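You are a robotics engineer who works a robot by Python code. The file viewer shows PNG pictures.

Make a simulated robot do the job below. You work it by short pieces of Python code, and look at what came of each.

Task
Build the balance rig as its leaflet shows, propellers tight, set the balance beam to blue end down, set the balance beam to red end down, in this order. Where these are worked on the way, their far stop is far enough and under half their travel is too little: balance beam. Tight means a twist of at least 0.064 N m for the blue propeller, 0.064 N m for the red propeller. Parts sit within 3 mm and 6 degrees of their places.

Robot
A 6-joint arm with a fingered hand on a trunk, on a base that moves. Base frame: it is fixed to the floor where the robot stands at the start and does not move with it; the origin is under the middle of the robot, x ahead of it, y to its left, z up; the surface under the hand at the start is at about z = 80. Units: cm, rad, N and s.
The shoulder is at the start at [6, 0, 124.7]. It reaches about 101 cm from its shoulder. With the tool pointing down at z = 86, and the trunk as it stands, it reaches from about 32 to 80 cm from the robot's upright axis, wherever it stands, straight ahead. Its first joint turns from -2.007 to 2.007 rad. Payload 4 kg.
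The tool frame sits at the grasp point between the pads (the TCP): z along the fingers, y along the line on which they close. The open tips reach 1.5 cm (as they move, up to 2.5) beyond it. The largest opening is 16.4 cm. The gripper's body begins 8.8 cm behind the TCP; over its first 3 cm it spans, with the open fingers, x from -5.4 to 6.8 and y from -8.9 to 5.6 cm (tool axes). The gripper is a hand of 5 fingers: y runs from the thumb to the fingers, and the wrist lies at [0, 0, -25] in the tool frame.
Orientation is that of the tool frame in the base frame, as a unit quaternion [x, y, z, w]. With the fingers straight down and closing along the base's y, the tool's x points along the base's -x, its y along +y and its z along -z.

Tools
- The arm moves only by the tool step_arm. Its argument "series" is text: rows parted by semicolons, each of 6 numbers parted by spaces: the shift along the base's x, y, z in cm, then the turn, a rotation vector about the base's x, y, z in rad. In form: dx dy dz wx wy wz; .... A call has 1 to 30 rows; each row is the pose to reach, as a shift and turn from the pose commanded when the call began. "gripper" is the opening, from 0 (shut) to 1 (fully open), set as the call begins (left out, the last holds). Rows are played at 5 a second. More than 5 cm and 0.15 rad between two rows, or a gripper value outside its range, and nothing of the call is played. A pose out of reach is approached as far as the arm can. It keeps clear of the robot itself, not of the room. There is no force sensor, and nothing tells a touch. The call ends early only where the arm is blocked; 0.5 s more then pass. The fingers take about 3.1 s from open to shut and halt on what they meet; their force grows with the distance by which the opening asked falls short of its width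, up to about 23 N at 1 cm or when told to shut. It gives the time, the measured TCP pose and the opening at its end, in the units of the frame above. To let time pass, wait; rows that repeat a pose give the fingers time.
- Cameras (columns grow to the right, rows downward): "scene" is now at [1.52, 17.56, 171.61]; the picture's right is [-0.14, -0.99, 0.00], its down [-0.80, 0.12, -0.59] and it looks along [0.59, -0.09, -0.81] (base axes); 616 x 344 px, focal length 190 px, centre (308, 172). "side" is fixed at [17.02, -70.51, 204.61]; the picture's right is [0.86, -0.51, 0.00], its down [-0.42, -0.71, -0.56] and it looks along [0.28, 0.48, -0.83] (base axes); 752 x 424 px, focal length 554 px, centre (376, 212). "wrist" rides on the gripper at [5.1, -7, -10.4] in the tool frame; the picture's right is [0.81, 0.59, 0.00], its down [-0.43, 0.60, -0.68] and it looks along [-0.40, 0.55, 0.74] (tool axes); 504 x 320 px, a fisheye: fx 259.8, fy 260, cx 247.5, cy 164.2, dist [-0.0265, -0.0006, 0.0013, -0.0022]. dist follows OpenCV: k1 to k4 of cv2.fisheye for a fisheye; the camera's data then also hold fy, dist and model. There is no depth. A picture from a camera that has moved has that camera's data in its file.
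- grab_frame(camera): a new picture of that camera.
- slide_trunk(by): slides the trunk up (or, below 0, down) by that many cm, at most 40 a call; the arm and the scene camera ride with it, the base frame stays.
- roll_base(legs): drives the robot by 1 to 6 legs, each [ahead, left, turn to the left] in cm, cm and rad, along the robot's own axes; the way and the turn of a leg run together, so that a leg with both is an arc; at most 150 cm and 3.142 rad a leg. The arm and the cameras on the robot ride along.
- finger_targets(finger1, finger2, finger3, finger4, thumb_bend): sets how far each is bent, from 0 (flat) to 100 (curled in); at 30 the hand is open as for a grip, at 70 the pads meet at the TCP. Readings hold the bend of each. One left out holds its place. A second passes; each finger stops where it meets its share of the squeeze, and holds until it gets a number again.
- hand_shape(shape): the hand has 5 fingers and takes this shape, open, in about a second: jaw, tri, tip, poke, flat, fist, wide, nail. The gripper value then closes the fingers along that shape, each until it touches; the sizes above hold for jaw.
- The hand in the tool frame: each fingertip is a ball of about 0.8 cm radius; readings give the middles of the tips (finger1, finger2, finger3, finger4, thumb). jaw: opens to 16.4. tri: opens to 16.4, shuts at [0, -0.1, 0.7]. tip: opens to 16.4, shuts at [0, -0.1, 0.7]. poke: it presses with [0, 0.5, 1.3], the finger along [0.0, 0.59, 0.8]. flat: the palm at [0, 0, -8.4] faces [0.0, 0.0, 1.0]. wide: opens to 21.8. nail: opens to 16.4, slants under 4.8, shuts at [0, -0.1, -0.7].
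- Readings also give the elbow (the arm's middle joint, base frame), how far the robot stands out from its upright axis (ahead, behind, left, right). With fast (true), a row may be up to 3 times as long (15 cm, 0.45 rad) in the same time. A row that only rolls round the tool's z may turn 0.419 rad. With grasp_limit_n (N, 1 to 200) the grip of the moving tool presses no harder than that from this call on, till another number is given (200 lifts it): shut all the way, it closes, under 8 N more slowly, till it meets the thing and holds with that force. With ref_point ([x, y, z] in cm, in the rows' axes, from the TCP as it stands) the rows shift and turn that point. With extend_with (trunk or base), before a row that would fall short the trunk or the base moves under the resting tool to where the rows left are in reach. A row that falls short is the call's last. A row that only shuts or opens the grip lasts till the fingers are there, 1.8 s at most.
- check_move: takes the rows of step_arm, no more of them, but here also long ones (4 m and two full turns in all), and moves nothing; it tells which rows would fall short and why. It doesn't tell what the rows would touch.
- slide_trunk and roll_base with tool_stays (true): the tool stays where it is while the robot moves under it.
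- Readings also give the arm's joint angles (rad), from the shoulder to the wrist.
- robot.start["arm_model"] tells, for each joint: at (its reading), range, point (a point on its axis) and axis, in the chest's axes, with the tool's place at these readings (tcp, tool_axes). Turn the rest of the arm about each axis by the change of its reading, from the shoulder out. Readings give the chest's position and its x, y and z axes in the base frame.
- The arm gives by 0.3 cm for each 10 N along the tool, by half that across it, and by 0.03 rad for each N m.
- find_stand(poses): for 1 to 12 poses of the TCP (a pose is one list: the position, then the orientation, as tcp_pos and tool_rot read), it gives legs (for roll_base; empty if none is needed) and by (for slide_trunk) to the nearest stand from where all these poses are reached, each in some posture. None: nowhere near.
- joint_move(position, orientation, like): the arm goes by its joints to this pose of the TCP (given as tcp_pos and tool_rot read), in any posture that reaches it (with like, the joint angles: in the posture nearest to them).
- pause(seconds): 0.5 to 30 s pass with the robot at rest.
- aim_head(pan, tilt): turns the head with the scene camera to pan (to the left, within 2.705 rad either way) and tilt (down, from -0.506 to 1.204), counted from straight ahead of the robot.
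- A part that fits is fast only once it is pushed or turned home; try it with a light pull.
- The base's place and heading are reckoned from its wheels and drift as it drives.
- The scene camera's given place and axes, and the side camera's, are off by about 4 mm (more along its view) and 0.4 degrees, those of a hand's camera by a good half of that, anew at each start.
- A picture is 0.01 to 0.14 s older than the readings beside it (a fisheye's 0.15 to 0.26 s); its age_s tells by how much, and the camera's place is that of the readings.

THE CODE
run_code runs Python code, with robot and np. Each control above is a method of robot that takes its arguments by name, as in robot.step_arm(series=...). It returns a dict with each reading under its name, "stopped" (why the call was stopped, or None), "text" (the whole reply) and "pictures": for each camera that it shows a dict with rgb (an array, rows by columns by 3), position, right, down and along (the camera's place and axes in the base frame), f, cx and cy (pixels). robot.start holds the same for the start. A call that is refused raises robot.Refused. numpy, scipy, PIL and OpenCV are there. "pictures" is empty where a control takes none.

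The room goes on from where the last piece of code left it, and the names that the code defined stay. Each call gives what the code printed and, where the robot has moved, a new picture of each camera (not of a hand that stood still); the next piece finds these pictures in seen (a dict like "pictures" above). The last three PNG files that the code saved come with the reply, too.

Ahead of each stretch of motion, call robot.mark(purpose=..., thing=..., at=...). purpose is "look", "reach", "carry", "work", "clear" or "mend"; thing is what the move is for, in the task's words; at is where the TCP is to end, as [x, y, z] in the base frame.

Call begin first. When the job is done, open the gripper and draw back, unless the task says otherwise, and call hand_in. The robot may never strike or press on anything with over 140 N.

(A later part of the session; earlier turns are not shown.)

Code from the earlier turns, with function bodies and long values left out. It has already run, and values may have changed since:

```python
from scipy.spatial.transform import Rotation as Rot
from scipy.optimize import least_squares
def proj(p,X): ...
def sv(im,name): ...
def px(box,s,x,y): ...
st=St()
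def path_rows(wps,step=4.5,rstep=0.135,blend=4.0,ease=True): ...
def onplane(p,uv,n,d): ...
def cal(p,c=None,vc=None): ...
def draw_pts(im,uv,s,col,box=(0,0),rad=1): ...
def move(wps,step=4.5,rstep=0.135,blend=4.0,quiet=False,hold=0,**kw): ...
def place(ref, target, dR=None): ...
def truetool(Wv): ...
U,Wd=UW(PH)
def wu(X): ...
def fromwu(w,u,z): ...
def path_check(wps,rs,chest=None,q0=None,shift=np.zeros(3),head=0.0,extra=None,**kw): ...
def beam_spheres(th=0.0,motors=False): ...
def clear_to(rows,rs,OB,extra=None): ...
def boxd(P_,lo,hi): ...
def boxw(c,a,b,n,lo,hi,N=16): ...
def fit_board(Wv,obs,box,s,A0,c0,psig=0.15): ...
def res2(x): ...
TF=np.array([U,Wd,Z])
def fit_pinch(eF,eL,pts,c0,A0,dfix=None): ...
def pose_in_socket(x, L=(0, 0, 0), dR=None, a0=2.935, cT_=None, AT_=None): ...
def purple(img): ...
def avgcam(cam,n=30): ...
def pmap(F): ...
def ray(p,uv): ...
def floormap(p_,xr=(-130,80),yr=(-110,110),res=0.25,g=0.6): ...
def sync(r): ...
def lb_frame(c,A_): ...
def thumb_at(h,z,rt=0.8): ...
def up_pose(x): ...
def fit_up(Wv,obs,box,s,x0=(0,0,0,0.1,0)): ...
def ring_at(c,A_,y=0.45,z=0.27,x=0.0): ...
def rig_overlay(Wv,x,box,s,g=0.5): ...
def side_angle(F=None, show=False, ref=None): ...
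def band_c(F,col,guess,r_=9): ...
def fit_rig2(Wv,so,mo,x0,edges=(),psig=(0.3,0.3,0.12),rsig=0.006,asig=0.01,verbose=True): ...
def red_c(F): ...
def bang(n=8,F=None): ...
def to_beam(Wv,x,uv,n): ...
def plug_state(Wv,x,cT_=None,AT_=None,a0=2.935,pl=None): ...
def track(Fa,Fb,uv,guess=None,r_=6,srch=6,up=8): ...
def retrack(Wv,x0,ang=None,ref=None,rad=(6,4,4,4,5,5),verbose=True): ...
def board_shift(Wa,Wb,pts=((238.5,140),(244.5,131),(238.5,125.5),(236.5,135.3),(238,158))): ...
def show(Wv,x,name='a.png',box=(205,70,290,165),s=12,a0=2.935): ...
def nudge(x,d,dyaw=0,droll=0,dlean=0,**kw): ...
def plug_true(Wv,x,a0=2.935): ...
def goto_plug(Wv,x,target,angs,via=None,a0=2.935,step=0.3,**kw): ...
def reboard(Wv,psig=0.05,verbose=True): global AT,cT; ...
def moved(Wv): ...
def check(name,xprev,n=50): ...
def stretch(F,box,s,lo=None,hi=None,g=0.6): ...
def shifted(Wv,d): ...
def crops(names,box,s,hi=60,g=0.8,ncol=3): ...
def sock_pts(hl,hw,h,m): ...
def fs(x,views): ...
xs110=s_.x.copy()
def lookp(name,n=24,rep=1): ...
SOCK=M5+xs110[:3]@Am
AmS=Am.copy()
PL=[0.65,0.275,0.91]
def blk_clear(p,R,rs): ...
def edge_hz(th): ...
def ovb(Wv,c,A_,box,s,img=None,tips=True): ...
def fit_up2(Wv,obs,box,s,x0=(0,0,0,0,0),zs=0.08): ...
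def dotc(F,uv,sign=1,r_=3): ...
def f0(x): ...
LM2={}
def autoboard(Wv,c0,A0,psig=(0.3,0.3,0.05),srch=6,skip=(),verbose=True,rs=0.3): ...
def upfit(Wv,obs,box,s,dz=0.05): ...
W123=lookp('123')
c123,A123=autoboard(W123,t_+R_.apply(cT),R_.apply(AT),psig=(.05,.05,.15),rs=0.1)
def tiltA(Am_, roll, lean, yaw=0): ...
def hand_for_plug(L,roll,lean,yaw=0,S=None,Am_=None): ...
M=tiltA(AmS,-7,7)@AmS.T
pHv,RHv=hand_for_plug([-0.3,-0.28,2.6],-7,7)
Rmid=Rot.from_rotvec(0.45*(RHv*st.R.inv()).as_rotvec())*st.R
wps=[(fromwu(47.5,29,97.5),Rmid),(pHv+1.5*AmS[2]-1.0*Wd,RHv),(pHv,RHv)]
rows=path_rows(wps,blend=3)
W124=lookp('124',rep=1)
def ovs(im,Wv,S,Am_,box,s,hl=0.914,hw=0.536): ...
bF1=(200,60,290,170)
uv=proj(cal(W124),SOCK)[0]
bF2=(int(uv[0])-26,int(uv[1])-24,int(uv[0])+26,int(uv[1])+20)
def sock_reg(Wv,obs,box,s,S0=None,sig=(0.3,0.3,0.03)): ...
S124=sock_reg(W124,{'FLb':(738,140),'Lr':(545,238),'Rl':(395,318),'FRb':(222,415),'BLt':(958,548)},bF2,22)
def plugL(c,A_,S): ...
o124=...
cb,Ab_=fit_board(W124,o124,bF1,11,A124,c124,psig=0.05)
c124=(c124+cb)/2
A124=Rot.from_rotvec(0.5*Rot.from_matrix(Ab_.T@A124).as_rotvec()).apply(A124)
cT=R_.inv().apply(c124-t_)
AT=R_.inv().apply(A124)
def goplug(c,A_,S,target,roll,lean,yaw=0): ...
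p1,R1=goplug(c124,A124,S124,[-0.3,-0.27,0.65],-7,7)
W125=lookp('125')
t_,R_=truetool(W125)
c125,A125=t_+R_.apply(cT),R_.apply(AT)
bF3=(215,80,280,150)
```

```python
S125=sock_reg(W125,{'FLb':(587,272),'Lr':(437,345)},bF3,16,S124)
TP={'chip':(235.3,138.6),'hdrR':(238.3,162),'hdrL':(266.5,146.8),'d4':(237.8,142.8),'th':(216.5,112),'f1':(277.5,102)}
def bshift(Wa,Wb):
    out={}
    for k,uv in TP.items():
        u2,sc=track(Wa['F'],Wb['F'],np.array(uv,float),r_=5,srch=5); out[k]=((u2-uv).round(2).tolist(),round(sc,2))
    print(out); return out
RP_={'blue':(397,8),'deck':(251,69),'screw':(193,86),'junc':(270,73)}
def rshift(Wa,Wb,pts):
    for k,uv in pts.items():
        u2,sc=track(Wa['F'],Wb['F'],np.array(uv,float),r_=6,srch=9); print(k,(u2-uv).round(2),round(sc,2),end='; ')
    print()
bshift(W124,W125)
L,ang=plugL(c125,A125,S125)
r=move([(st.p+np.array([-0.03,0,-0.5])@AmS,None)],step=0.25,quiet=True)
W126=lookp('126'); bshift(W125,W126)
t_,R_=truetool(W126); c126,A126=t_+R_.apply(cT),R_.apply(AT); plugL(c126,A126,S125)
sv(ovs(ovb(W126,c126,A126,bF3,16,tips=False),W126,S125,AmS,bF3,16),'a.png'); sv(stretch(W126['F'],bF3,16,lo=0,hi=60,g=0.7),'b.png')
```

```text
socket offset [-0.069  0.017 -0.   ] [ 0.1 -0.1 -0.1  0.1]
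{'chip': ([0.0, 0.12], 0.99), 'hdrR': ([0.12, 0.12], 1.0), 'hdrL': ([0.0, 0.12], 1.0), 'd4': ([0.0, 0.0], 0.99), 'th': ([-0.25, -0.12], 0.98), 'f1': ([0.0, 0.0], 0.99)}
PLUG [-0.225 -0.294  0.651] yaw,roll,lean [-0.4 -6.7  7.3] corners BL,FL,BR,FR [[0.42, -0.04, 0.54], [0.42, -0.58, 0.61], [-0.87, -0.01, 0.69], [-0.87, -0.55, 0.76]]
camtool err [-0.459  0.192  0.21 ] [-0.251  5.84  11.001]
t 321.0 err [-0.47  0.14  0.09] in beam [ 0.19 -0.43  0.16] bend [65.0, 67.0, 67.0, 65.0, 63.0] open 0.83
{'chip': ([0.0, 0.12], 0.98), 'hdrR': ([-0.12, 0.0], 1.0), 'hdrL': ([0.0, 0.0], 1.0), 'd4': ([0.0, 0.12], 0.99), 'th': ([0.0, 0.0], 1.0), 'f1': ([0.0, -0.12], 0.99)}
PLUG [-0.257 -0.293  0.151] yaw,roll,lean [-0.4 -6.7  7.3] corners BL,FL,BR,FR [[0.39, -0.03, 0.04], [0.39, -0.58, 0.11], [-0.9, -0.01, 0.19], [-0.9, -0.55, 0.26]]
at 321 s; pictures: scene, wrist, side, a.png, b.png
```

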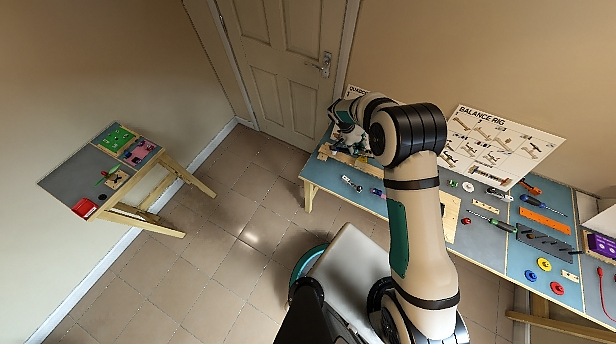

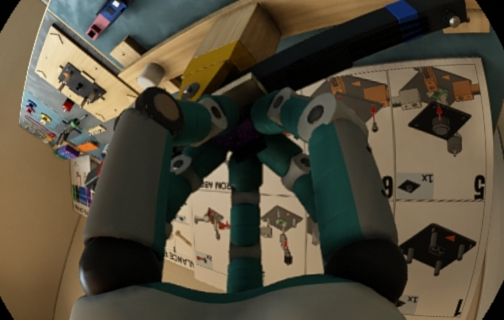

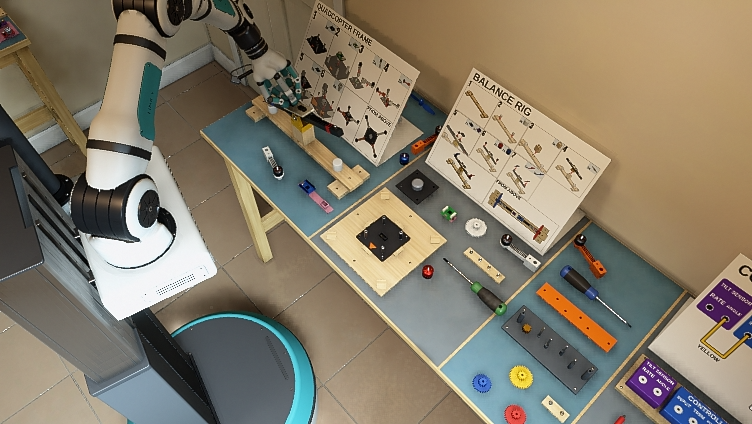

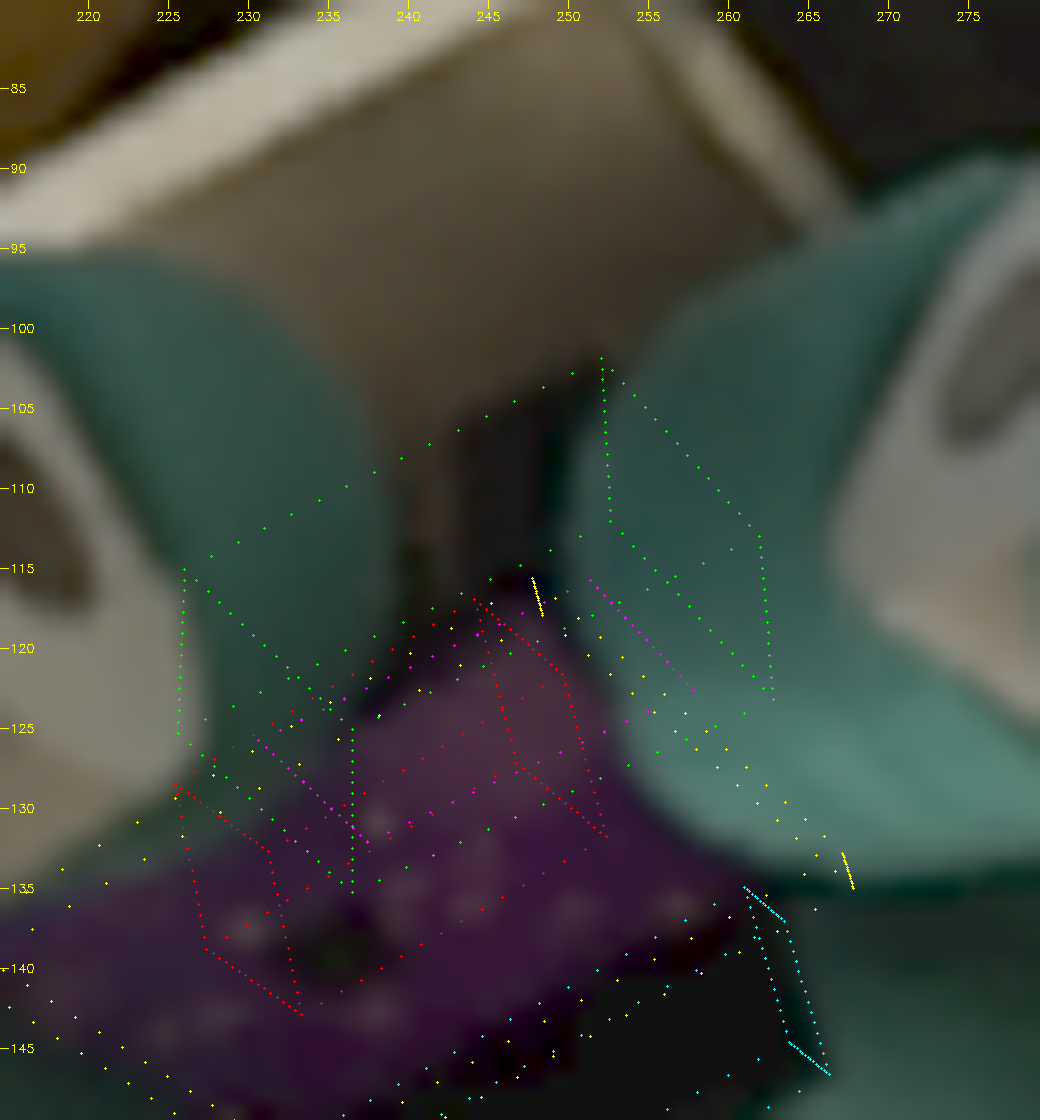

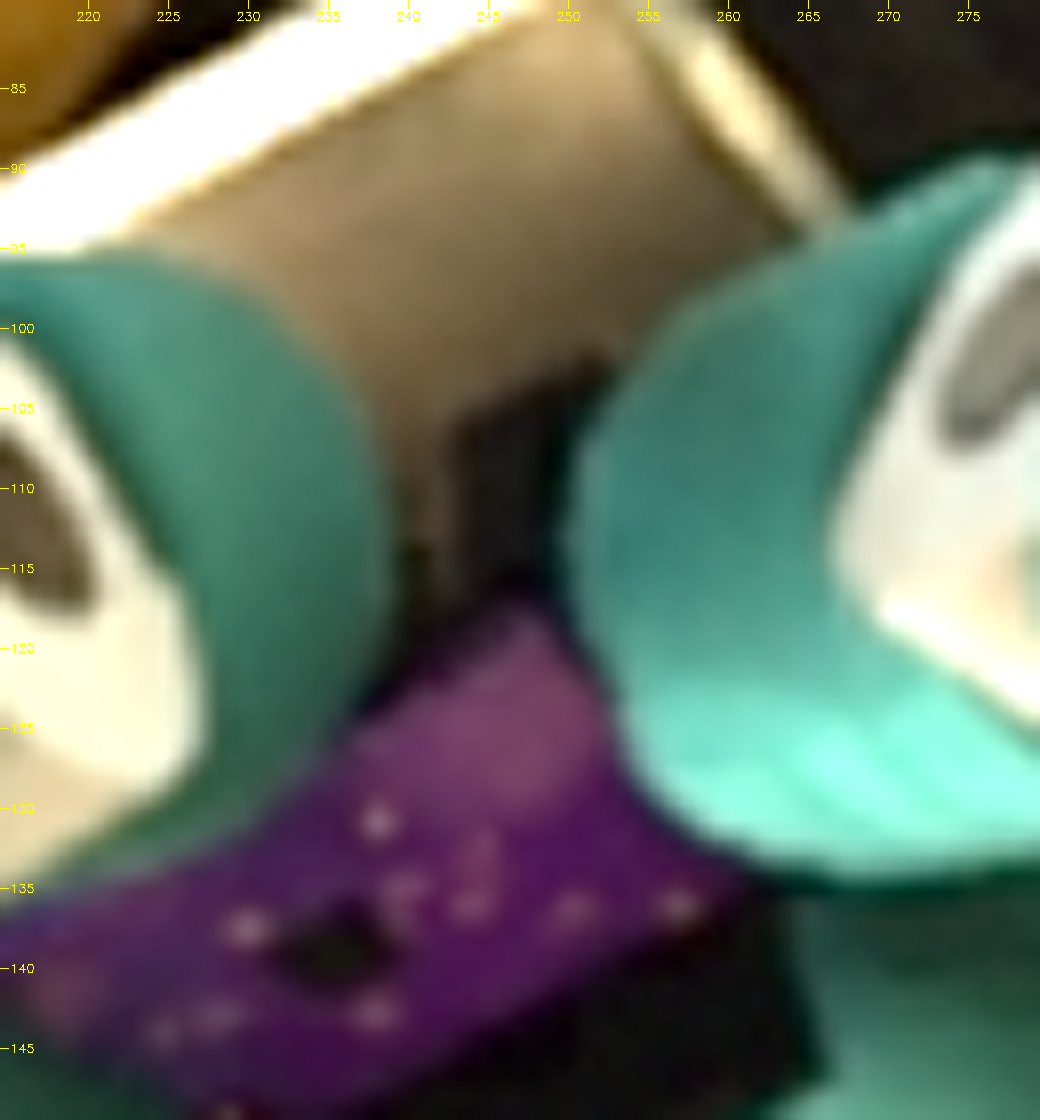

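```python
def regview(Wv,ref,Sref,pts,sig=(0.1,0.1,0.1),verbose=True):
    # pts: beam-frame points (rel. socket) tracked from the reference view
    obs=[]
    for Lp in pts:
        ua=proj(cal(ref),Sref+np.array(Lp)@AmS)[0]; ub=proj(cal(Wv),Sref+np.array(Lp)@AmS)[0]
        u2,sc=track(ref['F'],Wv['F'],ua,ub,r_=6,srch=5); obs.append((Lp,u2,sc,(u2-ub).round(2)))
    f=lambda x: np.r_[np.concatenate([(proj(cal(Wv),Sref+(x+np.array(o[0]))@AmS)[0]-o[1])/0.3*(o[2]>0.9) for o in obs]),x/np.array(sig)]
    s_=least_squares(f,np.zeros(3),loss='soft_l1')
    if verbose: print('reg',s_.x.round(3),[(o[3].tolist(),round(o[2],2)) for o in obs],(s_.fun[:-3]*.3).round(1))
    return Sref+s_.x@AmS
def onn(Wv,S,uv,n): 
    X=onplane(cal(Wv),np.array(uv,float),AmS[2],(S+n*AmS[2])@AmS[2]); return ((X-S)@AmS.T).round(2)
PTS125=[onn(W125,S125,(250.5,72),-0.83),onn(W125,S125,(193,88),-2.88),onn(W125,S125,(397,9),-2.0),onn(W125,S125,(243,101.5),-0.83)]; print(PTS125)
S126=regview(W126,W125,S125,PTS125); plugL(c126,A126,S126)
r=move([(st.p+np.array([0,0,-0.22])@AmS,None)],step=0.25,quiet=True)
W127=lookp('127'); bshift(W126,W127)
t_,R_=truetool(W127); c127,A127=t_+R_.apply(cT),R_.apply(AT); S127=regview(W127,W125,S125,PTS125); plugL(c127,A127,S127)
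sv(ovs(ovb(W127,c127,A127,bF3,16,tips=False),W127,S127,AmS,bF3,16),'a.png')
```

```text
[array([ 1.83, -2.02, -0.83]), array([-2.69, -1.92, -2.88]), array([10.87, -1.17, -2.  ]), array([ 0.3 , -0.48, -0.83])]
reg [ 0.004  0.    -0.075] [([-0.12, -1.25], 0.98), ([0.0, -0.5], 0.93), ([-0.62, -0.38], 0.99), ([0.62, -1.0], 0.97)] [ 0.1  0.4  0.2 -0.3  0.  -0.2 -0.6  0.1]
PLUG [-0.26  -0.294  0.226] yaw,roll,lean [-0.4 -6.7  7.3] corners BL,FL,BR,FR [[0.39, -0.03, 0.11], [0.38, -0.58, 0.18], [-0.9, -0.01, 0.27], [-0.91, -0.55, 0.34]]
camtool err [-0.452  0.215  0.061] [ 2.604  6.503 12.021]
t 322.2 err [-0.42  0.21 -0.03] in beam [ 0.28 -0.37  0.08] bend [64.0, 67.0, 67.0, 65.0, 64.0] open 0.84
{'chip': ([-1.0, 2.25], 0.94), 'hdrR': ([-1.25, 1.25], 0.99), 'hdrL': ([0.0, 3.0], 0.98), 'd4': ([-1.25, 1.75], 0.89), 'th': ([-0.12, -2.12], 0.96), 'f1': ([-1.12, -0.88], 0.84)}
reg [ 0.018 -0.006 -0.012] [([0.5, -1.25], 0.93), ([-0.25, 0.0], 0.48), ([0.12, -0.12], 0.99), ([-0.25, -0.12], 0.94)] [-0.3  0.9  0.  -0.   0.  -0.2  0.4 -0.2]
PLUG [-0.27  -0.287 -0.058] yaw,roll,lean [-0.5 -6.6  7.3] corners BL,FL,BR,FR [[0.38, -0.03, -0.17], [0.37, -0.57, -0.1], [-0.91, 0.0, -0.02], [-0.92, -0.54, 0.05]]
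at 322 s; pictures: scene, wrist, side, a.png
```

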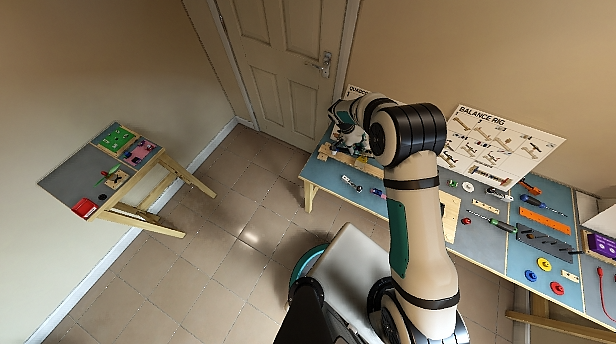

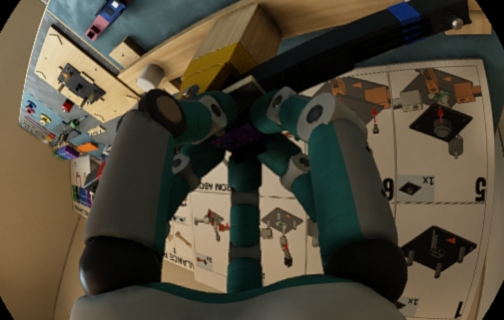

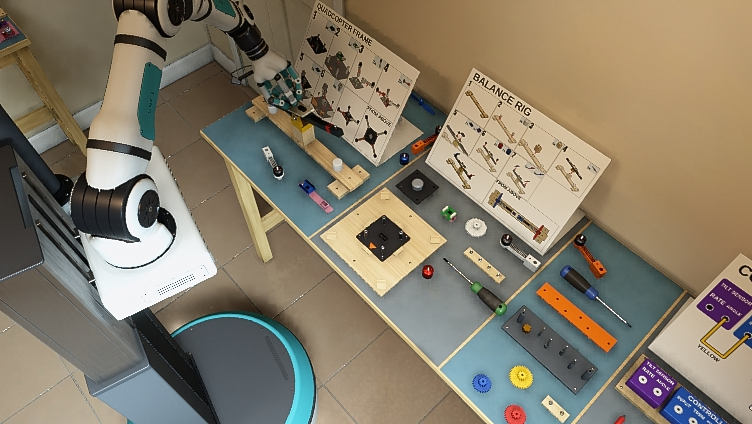

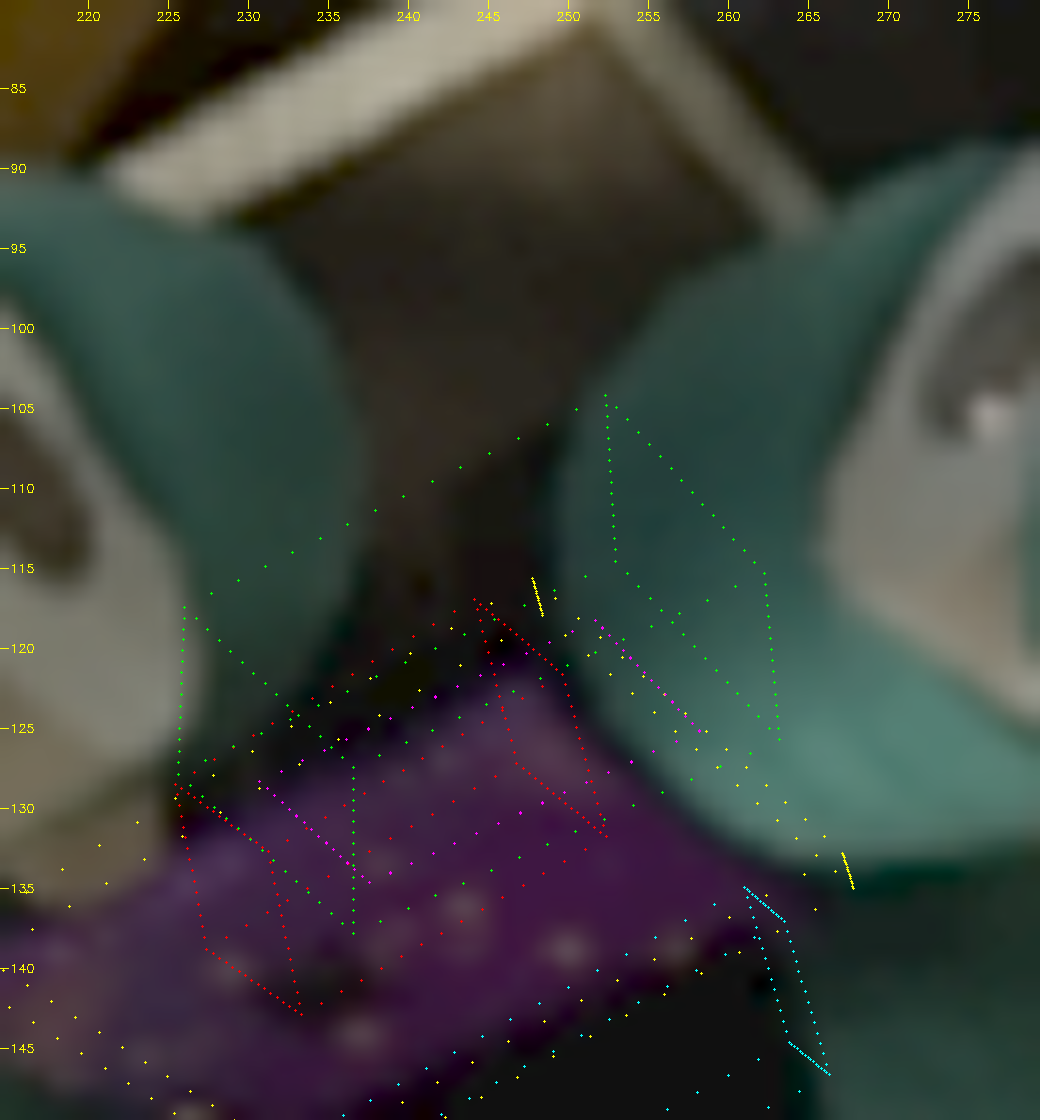

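```python
bF4=(205,105,280,172)
c127,A127=autoboard(W127,c127+0.17*A127[2],A127,psig=(.1,.1,.1),rs=0.1)
plugL(c127,A127,S127); print(W127['tips'],W126['tips'])
sv(ovs(ovb(W127,c127,A127,bF4,15,img=stretch(W127['F'],bF4,15,lo=0,hi=45,g=0.7),tips=False),W127,S127,AmS,bF4,15),'a.png'); sv(stretch(W127['F'],bF4,15,lo=0,hi=40,g=0.7),'b.png'); sv(stretch(W126['F'],bF4,15,lo=0,hi=40,g=0.7),'c.png')
```

```text
board shift [-0.03 -0.11  0.03] turn(deg, board axes) [ 6.4  3.3 -0. ] rms px 0.73 w [1.  1.  1.  1.  0.5 1.  0.5 0.3 1.  0.5]
PLUG [-0.223 -0.471  0.175] yaw,roll,lean [ 0.1 -3.3 13.6] corners BL,FL,BR,FR [[0.43, -0.21, 0.07], [0.43, -0.75, 0.2], [-0.87, -0.2, 0.15], [-0.87, -0.73, 0.28]]
[[ 1.8  -0.54  0.64]
 [ 0.83  1.11  0.75]
 [-0.92  1.    0.72]
 [-1.73 -0.66  0.71]
 [-0.04 -2.09  0.63]] [[ 1.78 -0.49  0.65]
 [ 0.86  1.19  0.6 ]
 [-0.78  1.08  0.68]
 [-1.77 -0.54  0.73]
 [ 0.02 -1.98  0.61]]
at 322 s; pictures: a.png, b.png, c.png
```

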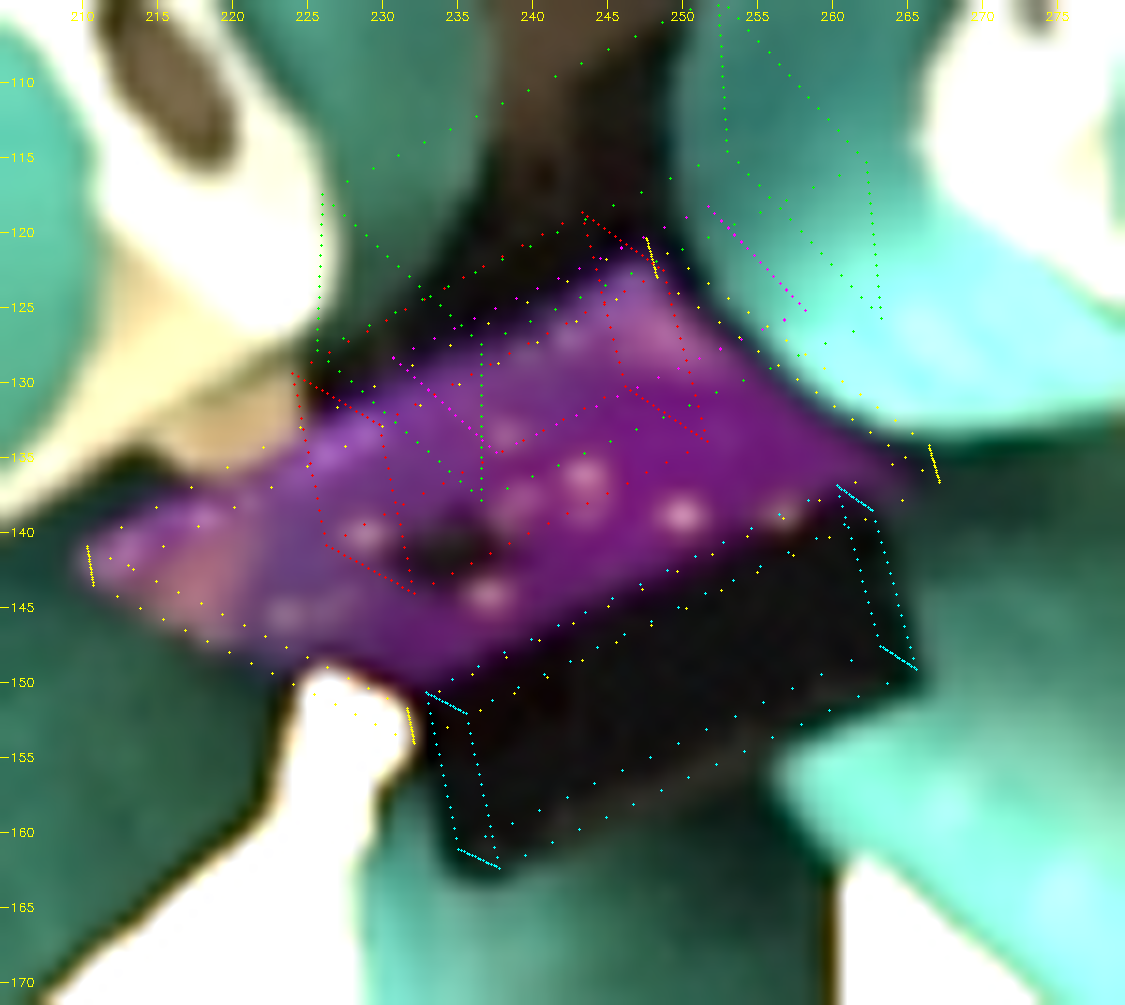

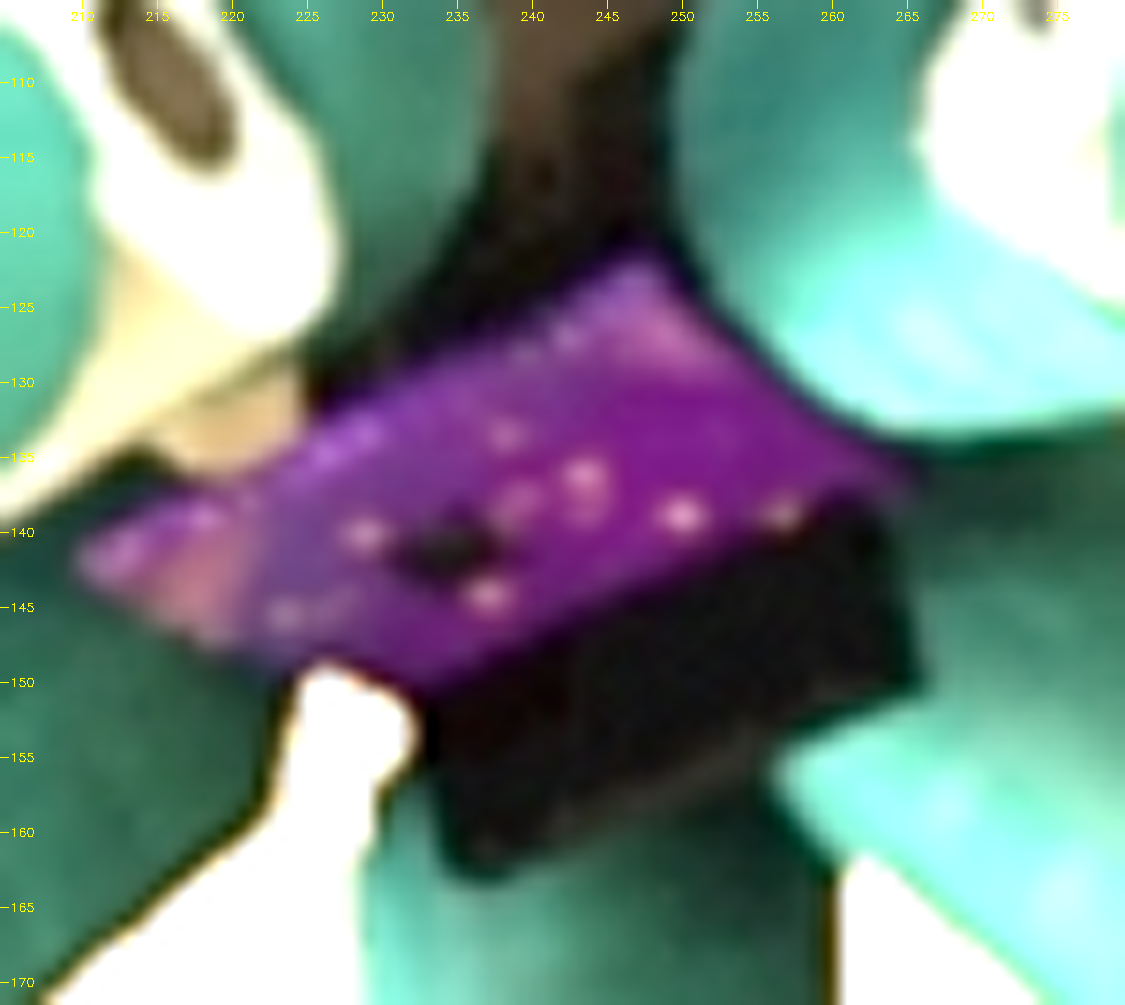

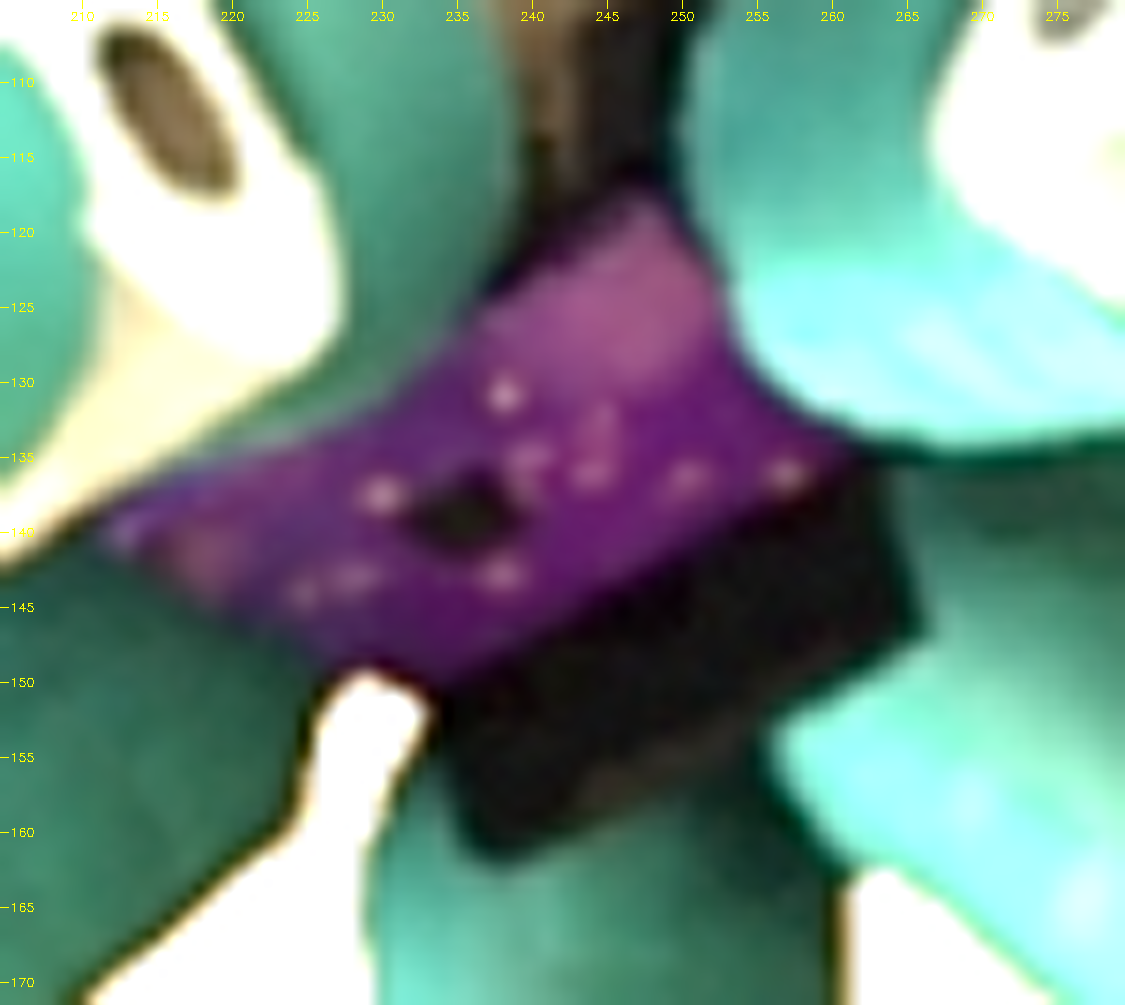

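```python
def along_ray(Wv,c,dn):
    d=c-cal(Wv)['position']; return c+d*dn/(d@AmS[2])
c127b=along_ray(W127,c127,-0.12); plugL(c127b,A127,S127)
wA=goplug(c127b,A127,S127,[-0.22,-0.24,0.10],-10,12); wB=goplug(c127b,A127,S127,[-0.18,0.12,-0.04],-10,12)
for p,R in (wA,wB): print(((p-st.p)@AmS.T).round(2),np.degrees(AmS@(R*st.R.inv()).as_rotvec()).round(1))
t_,R_=truetool(W127); cT=R_.inv().apply(c127b-t_); AT=R_.inv().apply(A127)
def tipsL(p,R,tips,S): return ((p+R.apply(tips)-S)@AmS.T).round(2)
print(tipsL(t_,R_,W127['tips'],S127)); print(tipsL(t_+wB[0]-st.p,(wB[1]*st.R.inv())*R_,W127['tips'],S127))
```

```text
PLUG [-0.304 -0.352  0.055] yaw,roll,lean [ 0.1 -3.3 13.6] corners BL,FL,BR,FR [[0.34, -0.09, -0.05], [0.35, -0.63, 0.08], [-0.95, -0.08, 0.03], [-0.95, -0.61, 0.16]]
[0.26 0.06 0.02] [-1.6 -6.4  1.6]
[ 0.3   0.42 -0.12] [-1.6 -6.4  1.6]
[[ 1.62 -0.44  0.62]
 [ 0.73  1.22  0.94]
 [-1.02  1.16  1.14]
 [-1.9  -0.44  0.9 ]
 [-0.29 -1.91  0.51]]
[[ 1.79 -0.04  0.3 ]
 [ 0.99  1.64  0.77]
 [-0.72  1.62  1.15]
 [-1.68  0.05  0.98]
 [-0.16 -1.45  0.37]]
at 322 s; pictures: none, as the robot has not moved
```

```python
robot.mark(purpose='work',thing='purple board',at=[float(v) for v in wB[0].round(1)])
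r=move([wA,wB],step=0.12,rstep=0.035,blend=0,quiet=True)
W128=lookp('128'); bshift(W127,W128); print(W128['tips'],bang())
t_,R_=truetool(W128); c128,A128=t_+R_.apply(cT),R_.apply(AT); S128=regview(W128,W125,S125,PTS125); plugL(c128,A128,S128)
c128,A128=autoboard(W128,c128,A128,psig=(.1,.1,.05),rs=0.1); plugL(c128,A128,S128)
bF4=(205,95,280,170)
sv(ovs(ovb(W128,c128,A128,bF4,14,img=stretch(W128['F'],bF4,14,lo=0,hi=60,g=0.7),tips=False),W128,S128,AmS,bF4,14),'a.png'); sv(stretch(W128['F'],bF4,14,lo=0,hi=40,g=0.7),'b.png')
```

```text
camtool err [-0.386  0.158  0.086] [2.099 2.921 4.176]
t 324.9 err [-0.45  0.17 -0.08] in beam [ 0.27 -0.4   0.02] bend [65.0, 67.0, 67.0, 65.0, 65.0] open 0.75
{'chip': ([1.12, -0.38], 0.88), 'hdrR': ([-1.25, -2.0], 0.98), 'hdrL': ([-0.62, 4.62], 0.97), 'd4': ([0.5, -0.5], 0.77), 'th': ([0.88, 2.25], 0.99), 'f1': ([-1.12, 2.0], 0.89)}
[[ 1.79 -0.6   0.71]
 [ 0.83  1.11  0.75]
 [-0.78  1.18  0.75]
 [-1.65 -0.61  0.76]
 [ 0.   -2.06  0.68]] -20.7
reg [-0.017  0.085 -0.028] [([1.0, -1.25], 0.95), ([0.38, 0.88], 0.9), ([-0.38, 1.38], 0.95), ([1.12, 1.25], 0.72)] [-0.3  2.1  0.4 -0.3  0.1 -0.2 -0.  -0. ]
PLUG [-0.143  0.028 -0.024] yaw,roll,lean [ 0.5 -9.8 11.9] corners BL,FL,BR,FR [[0.49, 0.28, -0.19], [0.5, -0.26, -0.08], [-0.79, 0.31, 0.03], [-0.78, -0.22, 0.14]]
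board shift [ 0.36 -0.37 -0.03] turn(deg, board axes) [ 2.8 -0.4  7.1] rms px 1.14 w [0.  1.  0.9 1.  0.5 1.  0.5 0.5 1.  0.5]
PLUG [ 0.198 -0.398 -0.028] yaw,roll,lean [-6.  -8.5 15.9] corners BL,FL,BR,FR [[0.86, -0.23, -0.2], [0.8, -0.76, -0.05], [-0.41, -0.04, -0.01], [-0.47, -0.56, 0.14]]
at 325 s; pictures: scene, wrist, side, a.png, b.png
```

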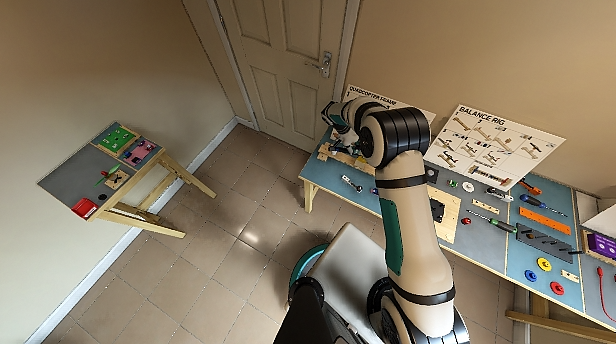

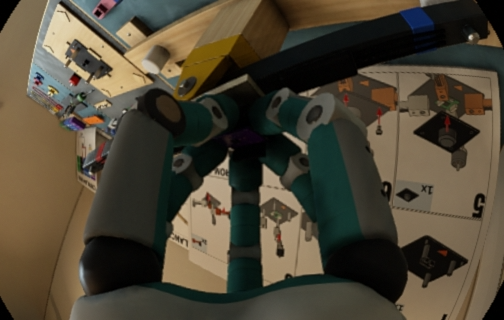

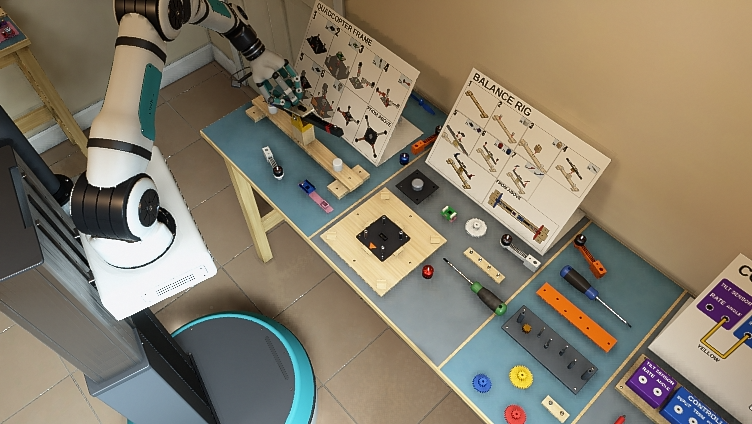

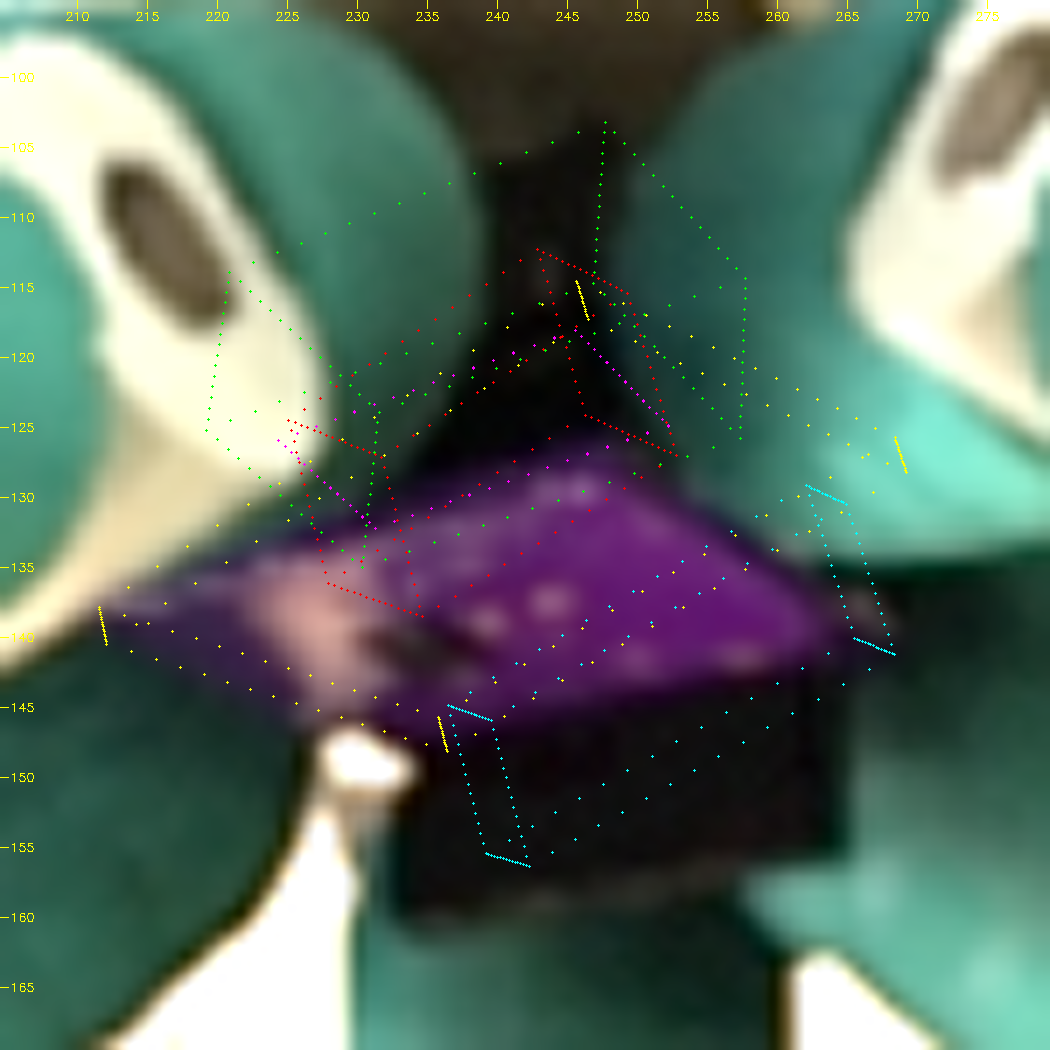

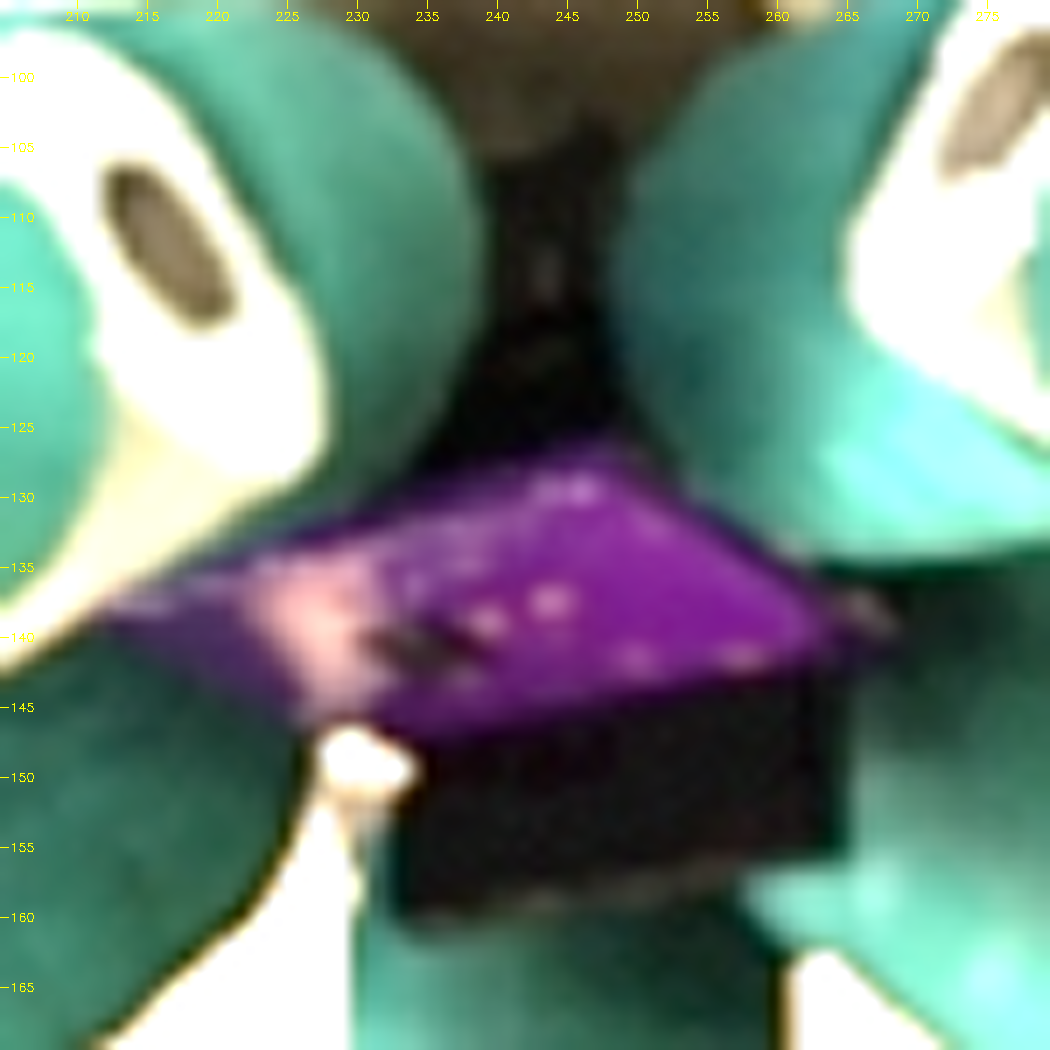

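```python
o128=[([-1.19,-.98,0],(92,612),.6),([1.19,-.98,0],(615,470),.5),(LM2['chip'],(425,648),1),(LM2['d10'],(488,622),1),(LM2['d6'],(550,600),1),(LM2['d3'],(635,658),1),(LM2['d9'],(742,658),1),([-.92,.95,.67],(425,942),.5),([-.92,.68,.67],(383,910),.4),([.92,.95,.67],(853,858),.6),([.92,.68,0],(815,665),.5),([1.19,.98,0],(897,650),.4)]
c0_=t_+R_.apply(cT); A0_=R_.apply(AT)
c128,A128=fit_board(W128,o128,bF4,14,A0_,c0_,psig=0.12); plugL(c128,A128,S128)
Lb=(t_+R_.apply(W128['tips'])-c128)@A128.T; print(Lb.round(2)); print(boxd(Lb,[-1.19,-.98,-.16],[1.19,.98,0]).round(2),boxd(Lb,[-.92,.68,0],[.92,.95,.67]).round(2))
print(tipsL(t_,R_,W128['tips'],S128), ((cal(W128)['position']-S128)@AmS.T).round(1))
sv(ovs(ovb(W128,c128,A128,bF4,14,img=stretch(W128['F'],bF4,14,lo=0,hi=60,g=0.7),tips=True),W128,S128,AmS,bF4,14),'a.png')
```

```text
board [-0.047  0.074  0.055  0.238 -0.025  0.   ] [ 0.1  0.2  0.2 -0.4 -0.1 -0.2 -0.2  0.   0.2  0.2  0.4  0.  -0.1  0.4
  0.4 -0.4  0.4 -0.  -1.1 -0.6 -0.8 -0.2 -0.1  0.7]
PLUG [0.121 0.058 0.033] yaw,roll,lean [-0.3  3.2  7.9] corners BL,FL,BR,FR [[0.77, 0.33, 0.03], [0.77, -0.21, 0.11], [-0.53, 0.33, -0.04], [-0.53, -0.22, 0.03]]
[[ 1.69 -0.23 -0.83]
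 [ 0.94  1.38 -0.01]
 [-0.6   1.46  0.46]
 [-1.63 -0.19  0.07]
 [-0.18 -1.59 -0.81]]
[0.83 0.4  0.67 0.45 0.89] [1.45 0.44 0.51 1.13 2.41]
[[ 1.8  -0.16  0.24]
 [ 1.01  1.56  0.79]
 [-0.55  1.69  1.15]
 [-1.57 -0.    0.94]
 [-0.08 -1.5   0.34]] [ 6.9 -9.1  8.8]
at 325 s; pictures: a.png
```

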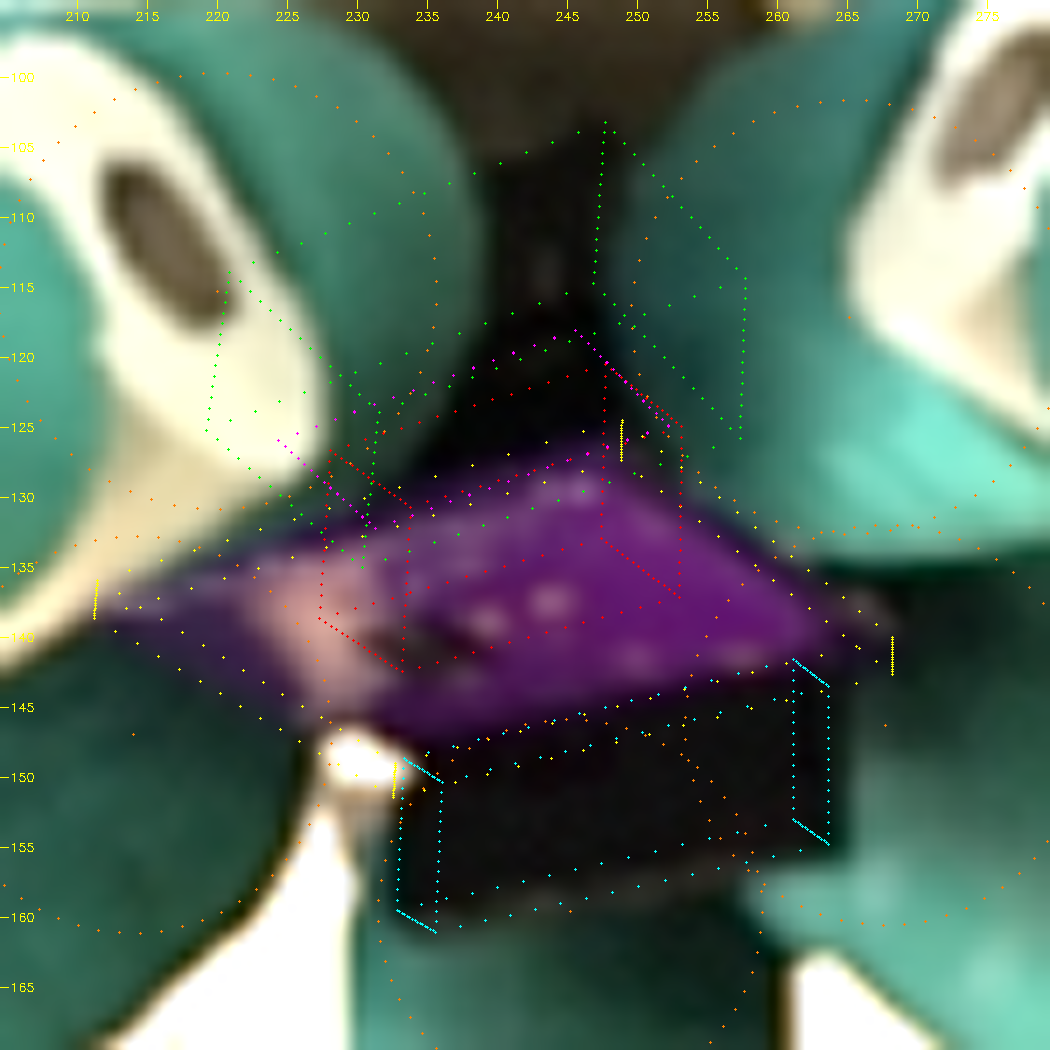

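```python
F=np.mean([robot.grab_frame(camera='wrist')['pictures']['wrist']['rgb'].astype(float) for i in range(120)],0)
bG1=(228,98,262,134)
g=F.mean(2); print(g[104:128:2,236:252:2].round(1))
g3=np.repeat(g[...,None],3,2)
im=stretch(g3,bG1,28,lo=2,hi=14,g=1.0); sv(im,'b.png')
sv(ovs(ovb(W128,c128,A128,bG1,28,img=im.copy(),tips=False),W128,S128,AmS,bG1,28),'a.png')
```

```text
[[12.3  4.1  4.6  4.   3.3  1.4  1.4  2.8]
 [13.6  5.5  2.5  2.   1.   0.9  1.   4.2]
 [12.   6.9  1.   0.9  0.8  0.9  1.8  6.4]
 [10.4  9.2  1.7  1.2  0.9  1.   2.3  5.2]
 [ 9.5  9.1  1.5  1.1  1.7  1.   3.   5.9]
 [ 8.8  7.7  1.4  1.2  3.   0.8  3.3  6. ]
 [ 8.5  7.   1.4  1.   1.2  0.3  2.4  5.1]
 [ 7.8  5.   0.5  0.2  0.3  0.2  1.4  4.4]
 [ 6.1  1.7  0.5  0.8  0.8  0.3  0.8  4.2]
 [ 4.3  0.3  0.3  0.3  0.3  0.3  0.3  3. ]
 [ 2.3  0.2  0.3  0.2  0.2  0.3  0.3  1.3]
 [ 0.3  0.3  0.3  0.5  1.3  2.2  3.1  2.3]]
at 325 s; pictures: b.png, a.png
```

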